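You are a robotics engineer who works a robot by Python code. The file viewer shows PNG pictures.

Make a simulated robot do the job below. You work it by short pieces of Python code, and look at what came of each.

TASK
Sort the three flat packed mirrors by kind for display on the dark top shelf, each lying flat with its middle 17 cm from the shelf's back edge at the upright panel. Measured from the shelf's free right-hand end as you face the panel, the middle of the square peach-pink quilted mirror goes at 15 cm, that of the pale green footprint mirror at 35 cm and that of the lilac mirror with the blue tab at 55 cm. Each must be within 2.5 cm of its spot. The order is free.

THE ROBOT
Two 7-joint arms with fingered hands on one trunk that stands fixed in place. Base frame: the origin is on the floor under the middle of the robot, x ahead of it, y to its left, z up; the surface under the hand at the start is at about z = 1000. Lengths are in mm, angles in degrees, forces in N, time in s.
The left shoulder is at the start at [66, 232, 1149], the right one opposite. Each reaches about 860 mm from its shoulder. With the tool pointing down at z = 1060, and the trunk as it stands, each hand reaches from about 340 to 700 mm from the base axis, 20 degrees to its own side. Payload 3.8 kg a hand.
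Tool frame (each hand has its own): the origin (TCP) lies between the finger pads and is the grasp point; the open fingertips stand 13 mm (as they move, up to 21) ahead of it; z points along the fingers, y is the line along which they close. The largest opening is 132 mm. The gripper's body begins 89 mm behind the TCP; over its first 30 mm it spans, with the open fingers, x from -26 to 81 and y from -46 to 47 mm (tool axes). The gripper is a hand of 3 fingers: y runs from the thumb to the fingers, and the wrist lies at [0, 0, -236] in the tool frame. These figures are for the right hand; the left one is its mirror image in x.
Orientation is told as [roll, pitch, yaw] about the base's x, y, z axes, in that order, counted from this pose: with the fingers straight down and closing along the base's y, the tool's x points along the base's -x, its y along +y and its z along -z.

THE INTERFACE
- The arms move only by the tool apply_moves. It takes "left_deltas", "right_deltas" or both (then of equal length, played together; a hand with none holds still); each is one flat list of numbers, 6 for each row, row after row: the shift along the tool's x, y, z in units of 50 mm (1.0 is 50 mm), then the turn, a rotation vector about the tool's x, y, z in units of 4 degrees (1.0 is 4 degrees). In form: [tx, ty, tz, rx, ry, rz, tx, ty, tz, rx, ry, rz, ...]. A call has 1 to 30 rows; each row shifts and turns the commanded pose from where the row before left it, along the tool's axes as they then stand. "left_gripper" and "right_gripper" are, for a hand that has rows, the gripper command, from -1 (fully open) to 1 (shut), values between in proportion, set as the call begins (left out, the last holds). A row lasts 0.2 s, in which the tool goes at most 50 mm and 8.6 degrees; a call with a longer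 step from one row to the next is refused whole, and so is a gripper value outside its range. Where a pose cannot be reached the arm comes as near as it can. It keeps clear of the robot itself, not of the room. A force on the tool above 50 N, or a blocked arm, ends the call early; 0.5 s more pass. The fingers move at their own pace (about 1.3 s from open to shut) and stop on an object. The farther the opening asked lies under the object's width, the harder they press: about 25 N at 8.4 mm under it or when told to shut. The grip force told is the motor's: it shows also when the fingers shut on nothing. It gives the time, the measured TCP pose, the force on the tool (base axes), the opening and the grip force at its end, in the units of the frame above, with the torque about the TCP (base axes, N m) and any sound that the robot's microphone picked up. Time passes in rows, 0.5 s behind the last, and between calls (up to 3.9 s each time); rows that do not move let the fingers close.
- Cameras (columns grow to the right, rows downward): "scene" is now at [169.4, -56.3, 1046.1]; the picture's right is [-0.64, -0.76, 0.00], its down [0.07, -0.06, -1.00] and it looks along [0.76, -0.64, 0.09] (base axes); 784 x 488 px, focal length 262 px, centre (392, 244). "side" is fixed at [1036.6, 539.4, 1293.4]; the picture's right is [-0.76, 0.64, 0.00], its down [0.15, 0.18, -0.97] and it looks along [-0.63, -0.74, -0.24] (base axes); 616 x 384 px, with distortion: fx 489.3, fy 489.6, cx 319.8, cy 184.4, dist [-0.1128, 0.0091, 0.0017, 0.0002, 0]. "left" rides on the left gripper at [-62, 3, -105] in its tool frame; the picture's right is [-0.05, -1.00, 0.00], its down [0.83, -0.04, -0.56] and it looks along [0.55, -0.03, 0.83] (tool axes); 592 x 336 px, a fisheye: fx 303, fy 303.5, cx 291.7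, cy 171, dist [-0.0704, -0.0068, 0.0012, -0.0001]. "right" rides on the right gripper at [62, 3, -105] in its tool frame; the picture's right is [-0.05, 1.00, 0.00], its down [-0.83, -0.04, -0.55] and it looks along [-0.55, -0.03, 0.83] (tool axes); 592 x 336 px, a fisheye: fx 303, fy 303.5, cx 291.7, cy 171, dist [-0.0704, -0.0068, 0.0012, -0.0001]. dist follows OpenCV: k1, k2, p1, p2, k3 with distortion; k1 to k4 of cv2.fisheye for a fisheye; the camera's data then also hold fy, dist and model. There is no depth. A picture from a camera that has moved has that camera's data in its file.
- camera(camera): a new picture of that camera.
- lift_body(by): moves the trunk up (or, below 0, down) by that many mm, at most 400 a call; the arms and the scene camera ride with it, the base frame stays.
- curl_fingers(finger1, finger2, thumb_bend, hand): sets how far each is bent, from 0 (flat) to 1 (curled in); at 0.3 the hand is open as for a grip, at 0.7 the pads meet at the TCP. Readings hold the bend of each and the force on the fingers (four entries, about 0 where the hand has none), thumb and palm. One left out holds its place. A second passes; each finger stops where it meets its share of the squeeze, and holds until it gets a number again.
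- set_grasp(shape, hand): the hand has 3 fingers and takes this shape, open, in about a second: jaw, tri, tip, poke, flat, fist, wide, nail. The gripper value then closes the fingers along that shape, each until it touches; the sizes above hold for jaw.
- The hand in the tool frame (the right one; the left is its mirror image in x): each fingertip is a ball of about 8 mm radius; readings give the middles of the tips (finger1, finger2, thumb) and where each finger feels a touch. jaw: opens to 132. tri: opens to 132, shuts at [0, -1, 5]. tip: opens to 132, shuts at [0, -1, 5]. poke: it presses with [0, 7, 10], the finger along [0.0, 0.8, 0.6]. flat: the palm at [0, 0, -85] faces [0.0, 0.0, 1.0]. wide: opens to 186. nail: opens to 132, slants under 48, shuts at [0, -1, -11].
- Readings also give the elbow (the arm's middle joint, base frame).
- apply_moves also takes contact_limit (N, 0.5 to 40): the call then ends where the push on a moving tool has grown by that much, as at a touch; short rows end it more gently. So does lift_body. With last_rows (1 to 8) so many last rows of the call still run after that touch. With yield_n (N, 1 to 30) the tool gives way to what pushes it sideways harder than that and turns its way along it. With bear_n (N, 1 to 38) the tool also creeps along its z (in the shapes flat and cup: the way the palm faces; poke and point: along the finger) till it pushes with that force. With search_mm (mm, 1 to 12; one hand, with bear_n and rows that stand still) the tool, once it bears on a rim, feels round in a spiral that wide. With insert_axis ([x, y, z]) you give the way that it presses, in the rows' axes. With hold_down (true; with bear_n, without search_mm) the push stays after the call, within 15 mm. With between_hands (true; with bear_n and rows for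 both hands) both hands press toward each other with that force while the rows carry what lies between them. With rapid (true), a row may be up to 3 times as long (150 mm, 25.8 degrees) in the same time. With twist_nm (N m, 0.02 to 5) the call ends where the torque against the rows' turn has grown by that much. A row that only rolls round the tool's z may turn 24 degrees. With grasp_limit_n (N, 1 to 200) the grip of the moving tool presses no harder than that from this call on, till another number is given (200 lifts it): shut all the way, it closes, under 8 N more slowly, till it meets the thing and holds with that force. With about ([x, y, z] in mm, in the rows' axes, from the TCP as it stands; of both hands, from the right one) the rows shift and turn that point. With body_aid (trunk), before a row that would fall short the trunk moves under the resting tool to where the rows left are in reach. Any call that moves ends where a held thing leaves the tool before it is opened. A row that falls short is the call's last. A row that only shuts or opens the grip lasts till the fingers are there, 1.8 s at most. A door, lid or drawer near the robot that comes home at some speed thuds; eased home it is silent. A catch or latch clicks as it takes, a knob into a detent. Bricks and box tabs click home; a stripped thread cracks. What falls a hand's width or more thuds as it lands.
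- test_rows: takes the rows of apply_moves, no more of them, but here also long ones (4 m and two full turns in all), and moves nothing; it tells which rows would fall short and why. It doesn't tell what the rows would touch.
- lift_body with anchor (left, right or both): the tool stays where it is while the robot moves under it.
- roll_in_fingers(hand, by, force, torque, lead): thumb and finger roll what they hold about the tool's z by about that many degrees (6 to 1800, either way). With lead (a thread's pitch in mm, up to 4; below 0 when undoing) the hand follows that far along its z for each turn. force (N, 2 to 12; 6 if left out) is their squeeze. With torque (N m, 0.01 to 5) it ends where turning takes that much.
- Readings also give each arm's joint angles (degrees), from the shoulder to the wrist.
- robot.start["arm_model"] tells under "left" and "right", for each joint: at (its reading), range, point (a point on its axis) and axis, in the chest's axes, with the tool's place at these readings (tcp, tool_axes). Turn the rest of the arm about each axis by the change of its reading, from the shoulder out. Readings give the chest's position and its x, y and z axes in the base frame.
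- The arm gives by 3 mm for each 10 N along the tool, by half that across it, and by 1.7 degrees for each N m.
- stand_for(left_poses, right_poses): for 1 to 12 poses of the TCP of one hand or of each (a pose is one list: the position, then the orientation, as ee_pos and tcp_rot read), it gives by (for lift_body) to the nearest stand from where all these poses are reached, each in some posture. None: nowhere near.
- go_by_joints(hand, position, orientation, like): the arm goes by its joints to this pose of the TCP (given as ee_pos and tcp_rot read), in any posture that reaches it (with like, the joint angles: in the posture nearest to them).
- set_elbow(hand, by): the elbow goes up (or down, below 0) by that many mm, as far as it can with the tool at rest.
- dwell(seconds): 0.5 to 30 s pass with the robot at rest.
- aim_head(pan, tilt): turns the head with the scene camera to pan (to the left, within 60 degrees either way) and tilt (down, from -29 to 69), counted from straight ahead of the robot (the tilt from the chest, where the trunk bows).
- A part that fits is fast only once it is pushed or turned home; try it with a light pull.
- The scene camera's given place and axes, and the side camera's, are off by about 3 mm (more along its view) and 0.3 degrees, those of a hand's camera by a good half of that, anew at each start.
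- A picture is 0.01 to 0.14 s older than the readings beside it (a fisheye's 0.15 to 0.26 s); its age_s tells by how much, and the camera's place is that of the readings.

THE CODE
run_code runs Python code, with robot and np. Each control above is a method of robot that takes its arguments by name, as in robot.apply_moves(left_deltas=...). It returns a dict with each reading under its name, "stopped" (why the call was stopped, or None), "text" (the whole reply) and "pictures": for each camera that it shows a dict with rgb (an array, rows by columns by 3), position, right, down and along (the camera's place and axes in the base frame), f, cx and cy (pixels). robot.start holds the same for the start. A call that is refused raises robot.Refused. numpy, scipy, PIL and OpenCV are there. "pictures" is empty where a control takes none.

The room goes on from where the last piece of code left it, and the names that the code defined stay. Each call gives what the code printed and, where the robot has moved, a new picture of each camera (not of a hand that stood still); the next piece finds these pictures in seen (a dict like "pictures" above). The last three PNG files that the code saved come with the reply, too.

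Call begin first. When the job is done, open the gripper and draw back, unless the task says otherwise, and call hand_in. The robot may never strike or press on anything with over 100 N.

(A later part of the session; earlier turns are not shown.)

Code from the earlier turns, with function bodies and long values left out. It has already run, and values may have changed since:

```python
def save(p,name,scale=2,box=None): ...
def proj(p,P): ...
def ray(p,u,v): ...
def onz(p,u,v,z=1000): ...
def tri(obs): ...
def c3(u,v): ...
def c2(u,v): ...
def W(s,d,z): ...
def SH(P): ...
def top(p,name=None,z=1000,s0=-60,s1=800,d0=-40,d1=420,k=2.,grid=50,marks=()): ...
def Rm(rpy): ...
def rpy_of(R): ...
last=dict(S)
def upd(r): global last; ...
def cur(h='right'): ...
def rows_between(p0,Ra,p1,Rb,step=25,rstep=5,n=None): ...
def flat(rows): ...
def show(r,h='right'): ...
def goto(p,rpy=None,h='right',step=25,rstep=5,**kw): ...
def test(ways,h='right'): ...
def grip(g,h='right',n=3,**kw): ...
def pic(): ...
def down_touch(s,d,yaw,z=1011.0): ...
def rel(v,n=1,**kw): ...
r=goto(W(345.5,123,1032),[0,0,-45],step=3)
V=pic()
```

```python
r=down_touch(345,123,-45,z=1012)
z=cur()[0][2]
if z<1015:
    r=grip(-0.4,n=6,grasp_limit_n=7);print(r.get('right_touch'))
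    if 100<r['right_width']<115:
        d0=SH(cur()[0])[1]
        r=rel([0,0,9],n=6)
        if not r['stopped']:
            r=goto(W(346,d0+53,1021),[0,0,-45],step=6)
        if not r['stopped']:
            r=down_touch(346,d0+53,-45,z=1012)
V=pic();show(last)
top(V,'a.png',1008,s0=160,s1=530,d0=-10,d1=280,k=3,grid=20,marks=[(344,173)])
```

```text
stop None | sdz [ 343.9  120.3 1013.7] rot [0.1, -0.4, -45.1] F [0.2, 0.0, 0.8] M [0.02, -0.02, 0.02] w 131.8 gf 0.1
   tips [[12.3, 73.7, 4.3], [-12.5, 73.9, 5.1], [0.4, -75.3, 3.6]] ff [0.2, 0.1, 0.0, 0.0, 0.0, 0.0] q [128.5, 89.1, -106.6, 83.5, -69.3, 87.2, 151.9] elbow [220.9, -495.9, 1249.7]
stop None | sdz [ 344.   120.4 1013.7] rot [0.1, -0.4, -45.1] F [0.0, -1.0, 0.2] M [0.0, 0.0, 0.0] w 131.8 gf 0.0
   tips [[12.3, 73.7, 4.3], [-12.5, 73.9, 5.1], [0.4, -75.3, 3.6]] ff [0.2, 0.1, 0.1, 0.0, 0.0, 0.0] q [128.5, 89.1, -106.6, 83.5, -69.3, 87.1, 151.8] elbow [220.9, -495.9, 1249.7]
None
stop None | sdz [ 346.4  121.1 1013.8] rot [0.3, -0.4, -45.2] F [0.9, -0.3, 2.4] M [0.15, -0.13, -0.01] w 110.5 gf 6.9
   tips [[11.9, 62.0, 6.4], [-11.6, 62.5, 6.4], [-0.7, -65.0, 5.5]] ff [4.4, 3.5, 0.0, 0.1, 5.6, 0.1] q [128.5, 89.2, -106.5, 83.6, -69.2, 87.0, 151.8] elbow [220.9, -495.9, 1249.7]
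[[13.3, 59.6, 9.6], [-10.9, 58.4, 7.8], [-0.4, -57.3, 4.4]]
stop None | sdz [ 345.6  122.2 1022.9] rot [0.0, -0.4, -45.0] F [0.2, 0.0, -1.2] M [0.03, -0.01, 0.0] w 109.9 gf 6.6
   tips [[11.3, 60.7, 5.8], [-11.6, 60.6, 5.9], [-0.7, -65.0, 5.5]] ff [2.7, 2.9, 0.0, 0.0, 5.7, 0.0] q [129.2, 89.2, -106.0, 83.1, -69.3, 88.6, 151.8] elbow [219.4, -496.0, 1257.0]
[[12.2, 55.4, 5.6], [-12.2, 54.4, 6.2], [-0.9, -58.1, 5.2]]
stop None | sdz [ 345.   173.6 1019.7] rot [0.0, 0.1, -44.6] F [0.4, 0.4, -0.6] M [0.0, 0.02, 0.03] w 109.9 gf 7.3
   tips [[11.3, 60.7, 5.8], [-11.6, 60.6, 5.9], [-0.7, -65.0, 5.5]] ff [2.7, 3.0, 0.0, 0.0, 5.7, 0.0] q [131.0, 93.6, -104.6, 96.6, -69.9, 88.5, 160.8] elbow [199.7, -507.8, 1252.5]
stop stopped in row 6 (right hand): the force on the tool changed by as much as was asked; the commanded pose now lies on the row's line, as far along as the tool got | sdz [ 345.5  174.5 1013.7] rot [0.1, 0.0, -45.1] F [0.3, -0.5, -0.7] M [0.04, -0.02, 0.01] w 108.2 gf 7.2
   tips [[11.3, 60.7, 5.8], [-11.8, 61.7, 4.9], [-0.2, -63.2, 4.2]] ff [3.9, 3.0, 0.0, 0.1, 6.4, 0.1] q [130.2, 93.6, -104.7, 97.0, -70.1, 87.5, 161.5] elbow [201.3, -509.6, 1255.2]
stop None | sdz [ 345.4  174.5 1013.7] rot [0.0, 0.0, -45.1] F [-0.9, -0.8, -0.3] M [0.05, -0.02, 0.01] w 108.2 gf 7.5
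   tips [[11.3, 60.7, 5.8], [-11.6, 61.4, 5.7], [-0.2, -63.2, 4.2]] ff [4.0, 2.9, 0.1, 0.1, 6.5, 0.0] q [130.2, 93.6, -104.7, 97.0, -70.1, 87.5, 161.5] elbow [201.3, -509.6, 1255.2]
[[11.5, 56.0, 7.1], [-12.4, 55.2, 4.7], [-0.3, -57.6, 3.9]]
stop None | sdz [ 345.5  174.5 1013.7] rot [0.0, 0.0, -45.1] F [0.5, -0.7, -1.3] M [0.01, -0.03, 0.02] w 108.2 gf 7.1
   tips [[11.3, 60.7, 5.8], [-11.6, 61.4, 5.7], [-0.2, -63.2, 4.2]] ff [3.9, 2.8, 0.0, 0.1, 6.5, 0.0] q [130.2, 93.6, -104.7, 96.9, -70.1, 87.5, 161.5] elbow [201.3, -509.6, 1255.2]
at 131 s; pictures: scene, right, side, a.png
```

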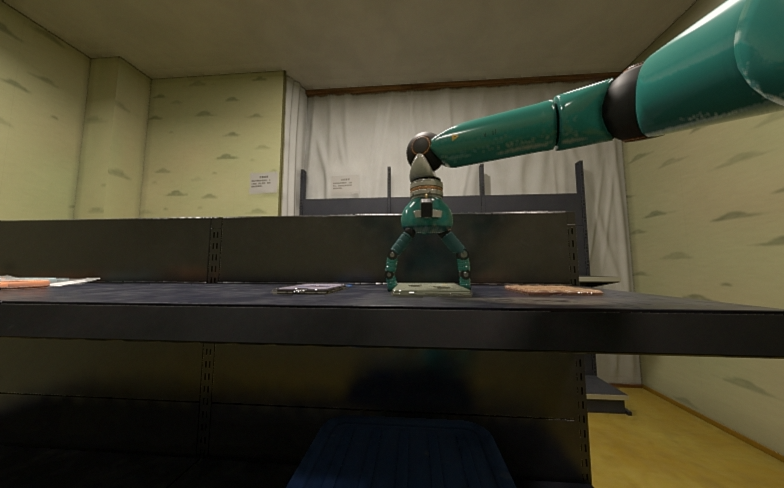

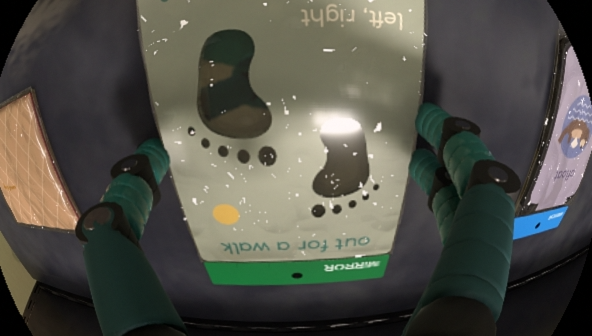

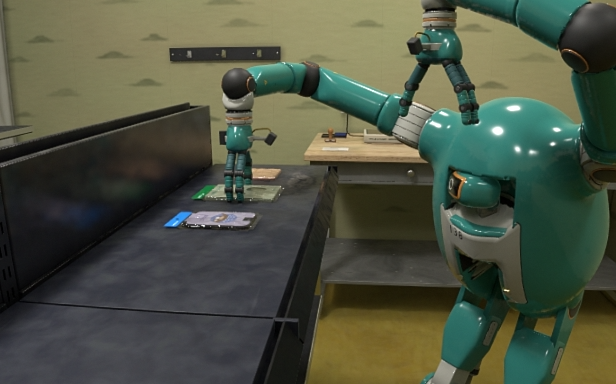

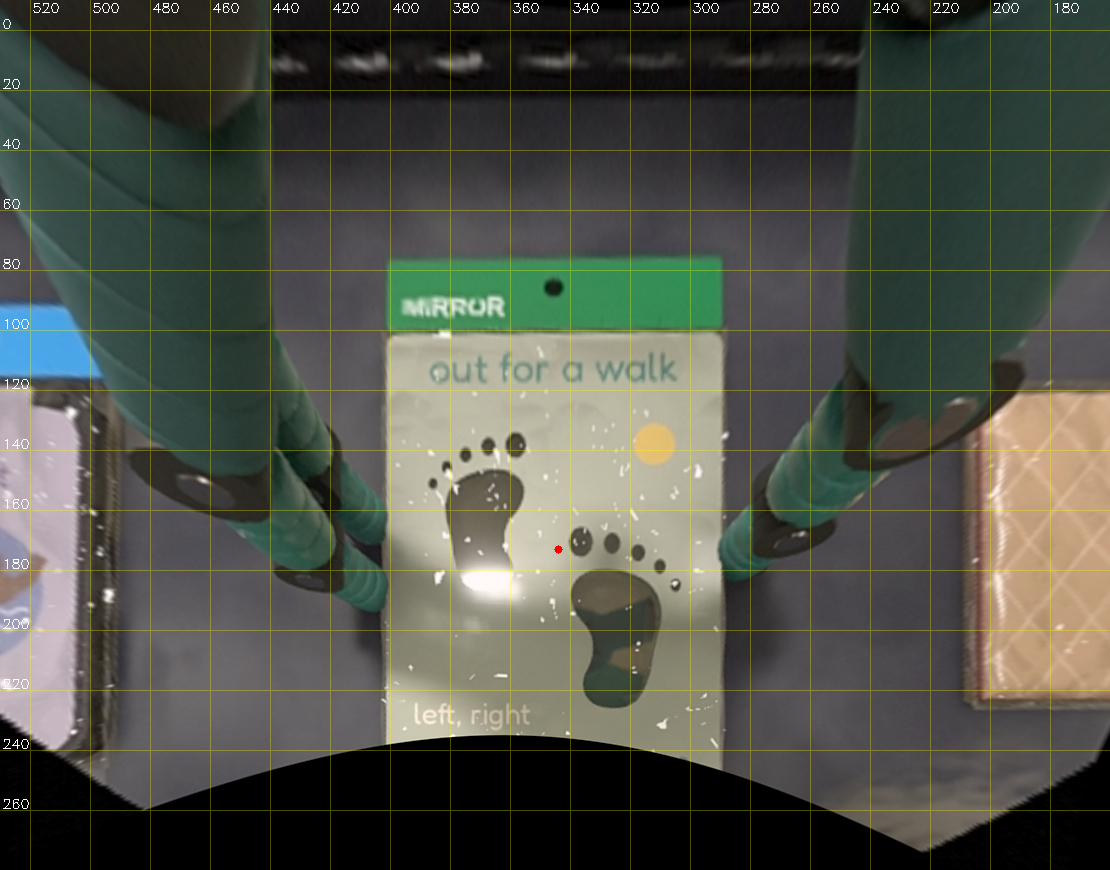

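```python
r=grip(-1,n=5)
r=rel([0,0,24],n=4)
r=goto(W(335,200,1120),[0,0,-45],step=20)
r=goto(W(300,275,1210),[0,0,-35],step=20)
upd(robot.dwell(seconds=3))
V=pic();show(last)
T=[(144,173),(344,173),(544,173)]
top(V,'a.png',999.5,s0=-40,s1=660,d0=-30,d1=370,k=2.3,grid=50,marks=T)
top(V,'b.png',1008,s0=-40,s1=660,d0=-30,d1=370,k=2.3,grid=50,marks=T)
sd=robot.camera(camera='side')['pictures']['side']
save(sd,'c.png',6,box=(130,150,350,250))
```

```text
stop None | sdz [ 345.5  174.5 1013.8] rot [0.0, 0.0, -45.1] F [-0.1, 1.4, 0.0] M [0.02, -0.06, -0.03] w 131.2 gf 0.2
   tips [[12.8, 74.3, 4.7], [-11.9, 73.5, 5.0], [-0.2, -74.6, 4.1]] ff [0.0, 0.1, 0.0, 0.0, 0.0, 0.0] q [130.3, 93.5, -104.7, 96.9, -70.1, 87.6, 161.5] elbow [201.3, -509.6, 1255.2]
stop None | sdz [ 346.1  173.3 1039.7] rot [0.0, 0.0, -45.1] F [-0.5, 0.4, -0.2] M [-0.04, 0.0, 0.01] w 131.2 gf 0.1
   tips [[12.8, 74.3, 4.7], [-11.9, 73.5, 5.0], [-0.2, -74.6, 4.1]] ff [0.1, 0.0, 0.1, 0.0, 0.0, 0.1] q [132.0, 93.3, -103.0, 95.1, -69.3, 91.3, 161.0] elbow [199.1, -505.3, 1260.6]
None
stop None | sdz [ 335.   201.9 1119.1] rot [0.0, 0.0, -45.1] F [0.1, 0.3, -0.4] M [0.0, -0.02, 0.02] w 131.2 gf 0.1
   tips [[12.8, 74.3, 4.7], [-11.9, 73.5, 5.0], [-0.2, -74.6, 4.1]] ff [0.0, 0.1, 0.1, 0.0, 0.1, 0.0] q [139.2, 94.2, -97.0, 94.4, -66.3, 103.8, 164.2] elbow [188.4, -506.2, 1274.8]
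stop None | sdz [ 300.4  273.8 1210.8] rot [0.0, -0.1, -35.1] F [0.4, -0.4, -0.4] M [0.01, 0.01, -0.01] w 131.2 gf 0.1
   tips [[12.8, 74.3, 4.7], [-11.9, 73.5, 5.0], [-0.2, -74.6, 4.1]] ff [0.1, 0.1, 0.1, 0.1, 0.0, 0.0] q [166.3, 95.4, -108.8, 98.3, -56.7, 115.3, 162.5] elbow [153.0, -500.6, 1305.8]
stop None | sdz [ 300.2  273.4 1211.1] rot [-0.1, -0.1, -35.1] F [0.5, -0.2, -0.6] M [-0.01, -0.01, 0.02] w 131.2 gf 0.0
   tips [[12.8, 74.3, 4.7], [-11.9, 73.5, 5.0], [-0.2, -74.6, 4.1]] ff [0.0, 0.0, 0.0, 0.0, 0.1, 0.1] q [166.2, 95.4, -108.7, 98.2, -56.8, 115.4, 162.4] elbow [153.0, -500.6, 1305.8]
at 141 s; pictures: scene, right, side, a.png, b.png, c.png
```

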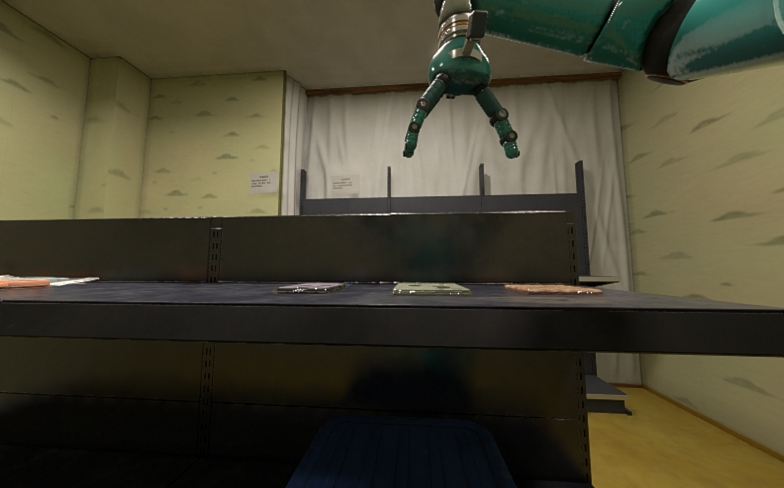

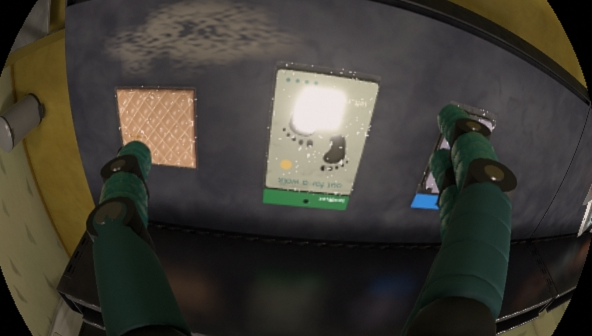

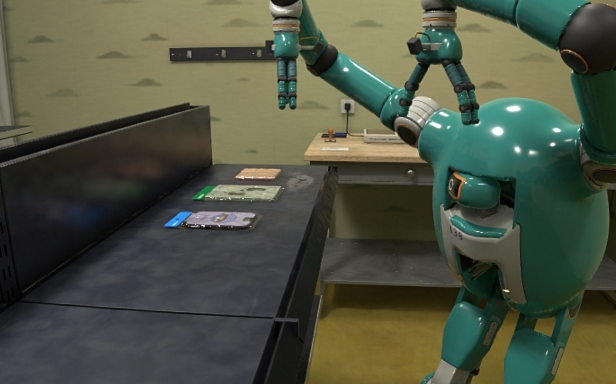

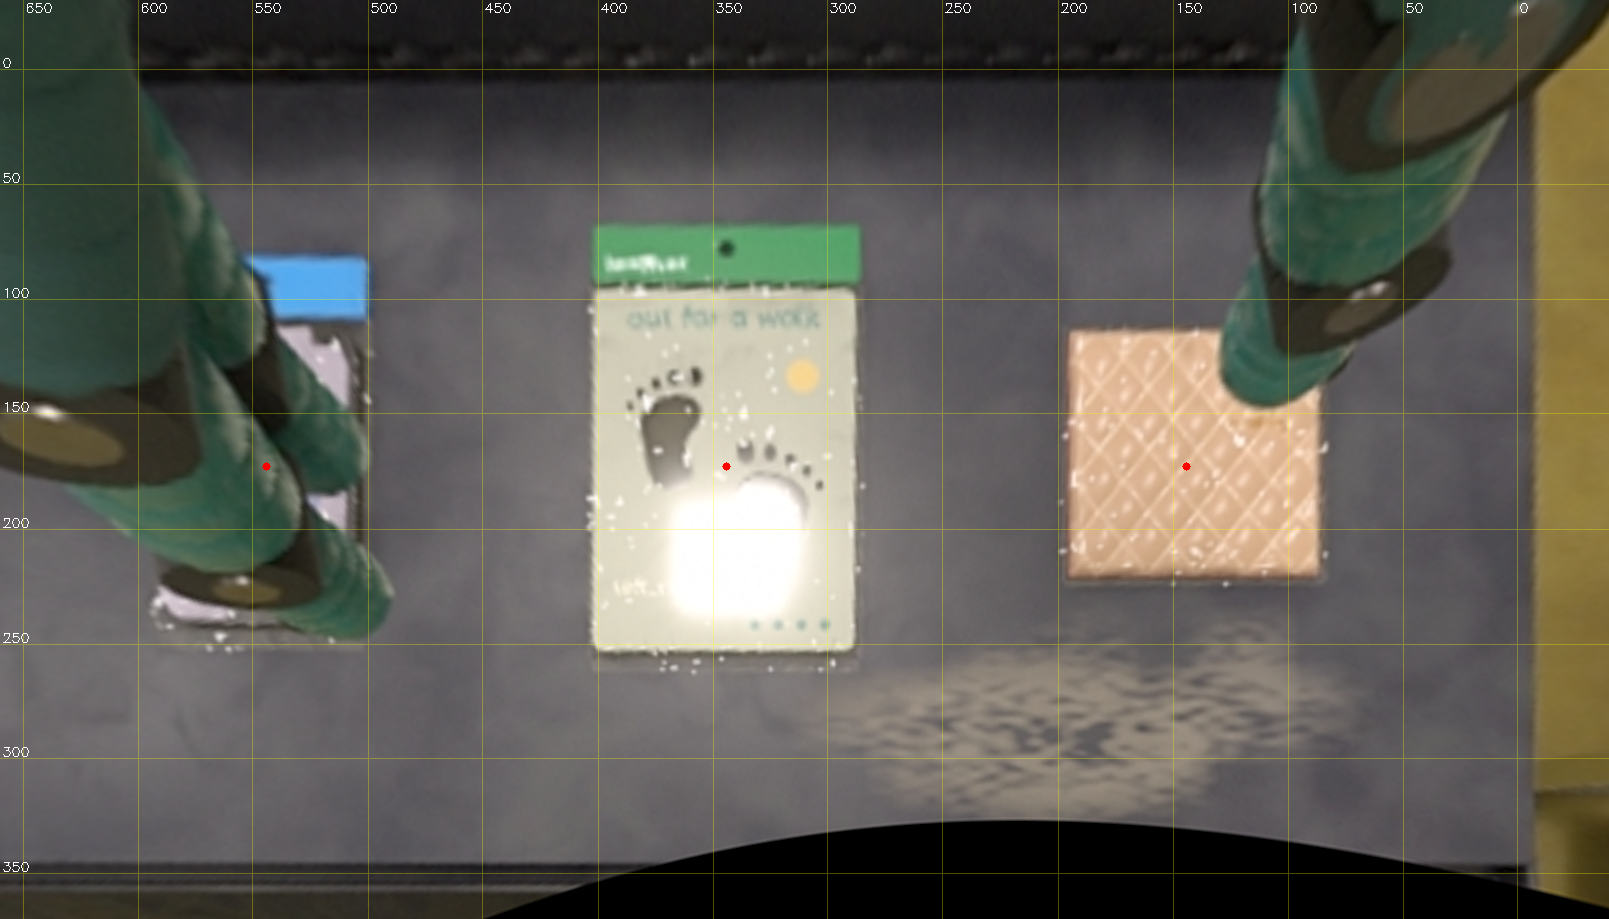

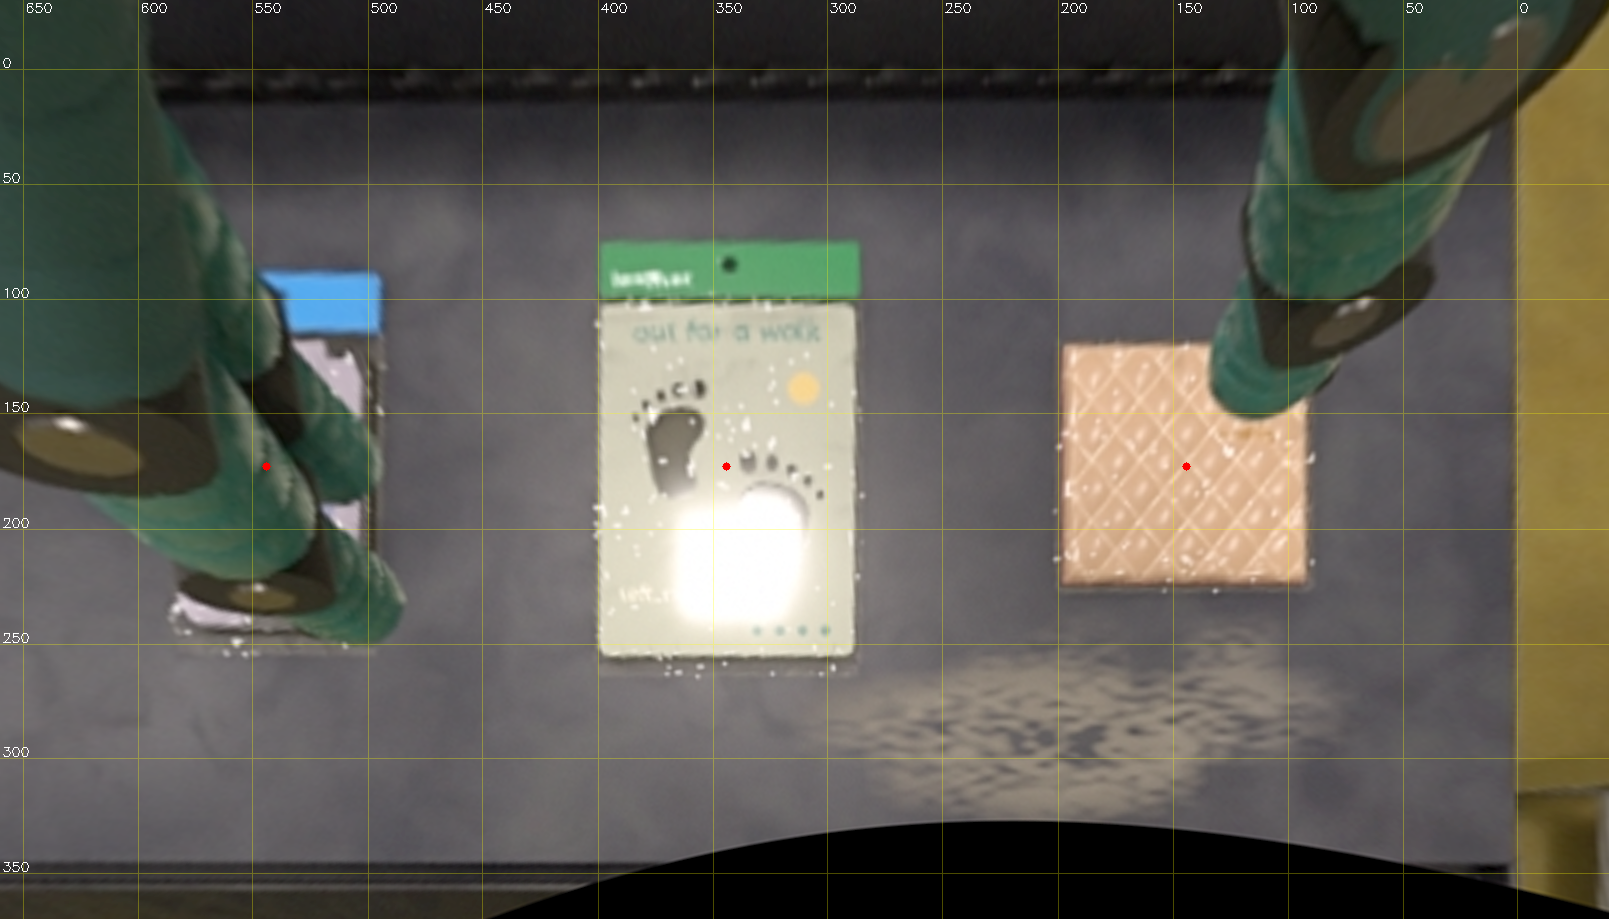

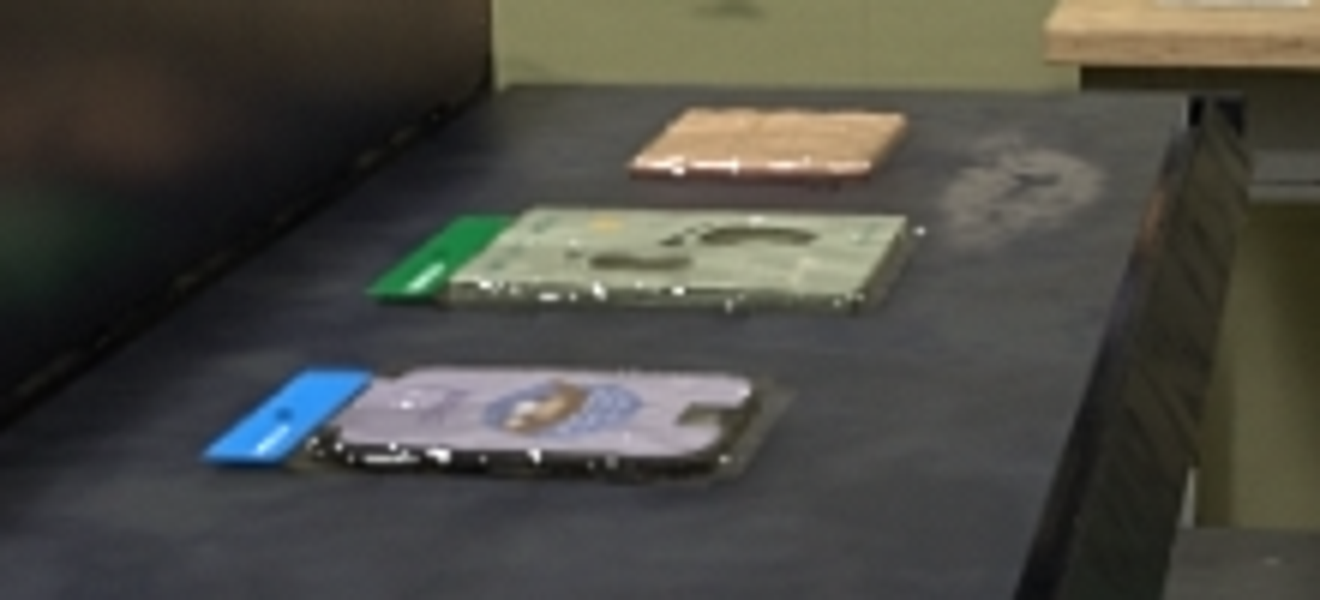

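Request:
hand_in()

```text
Handed in.
```

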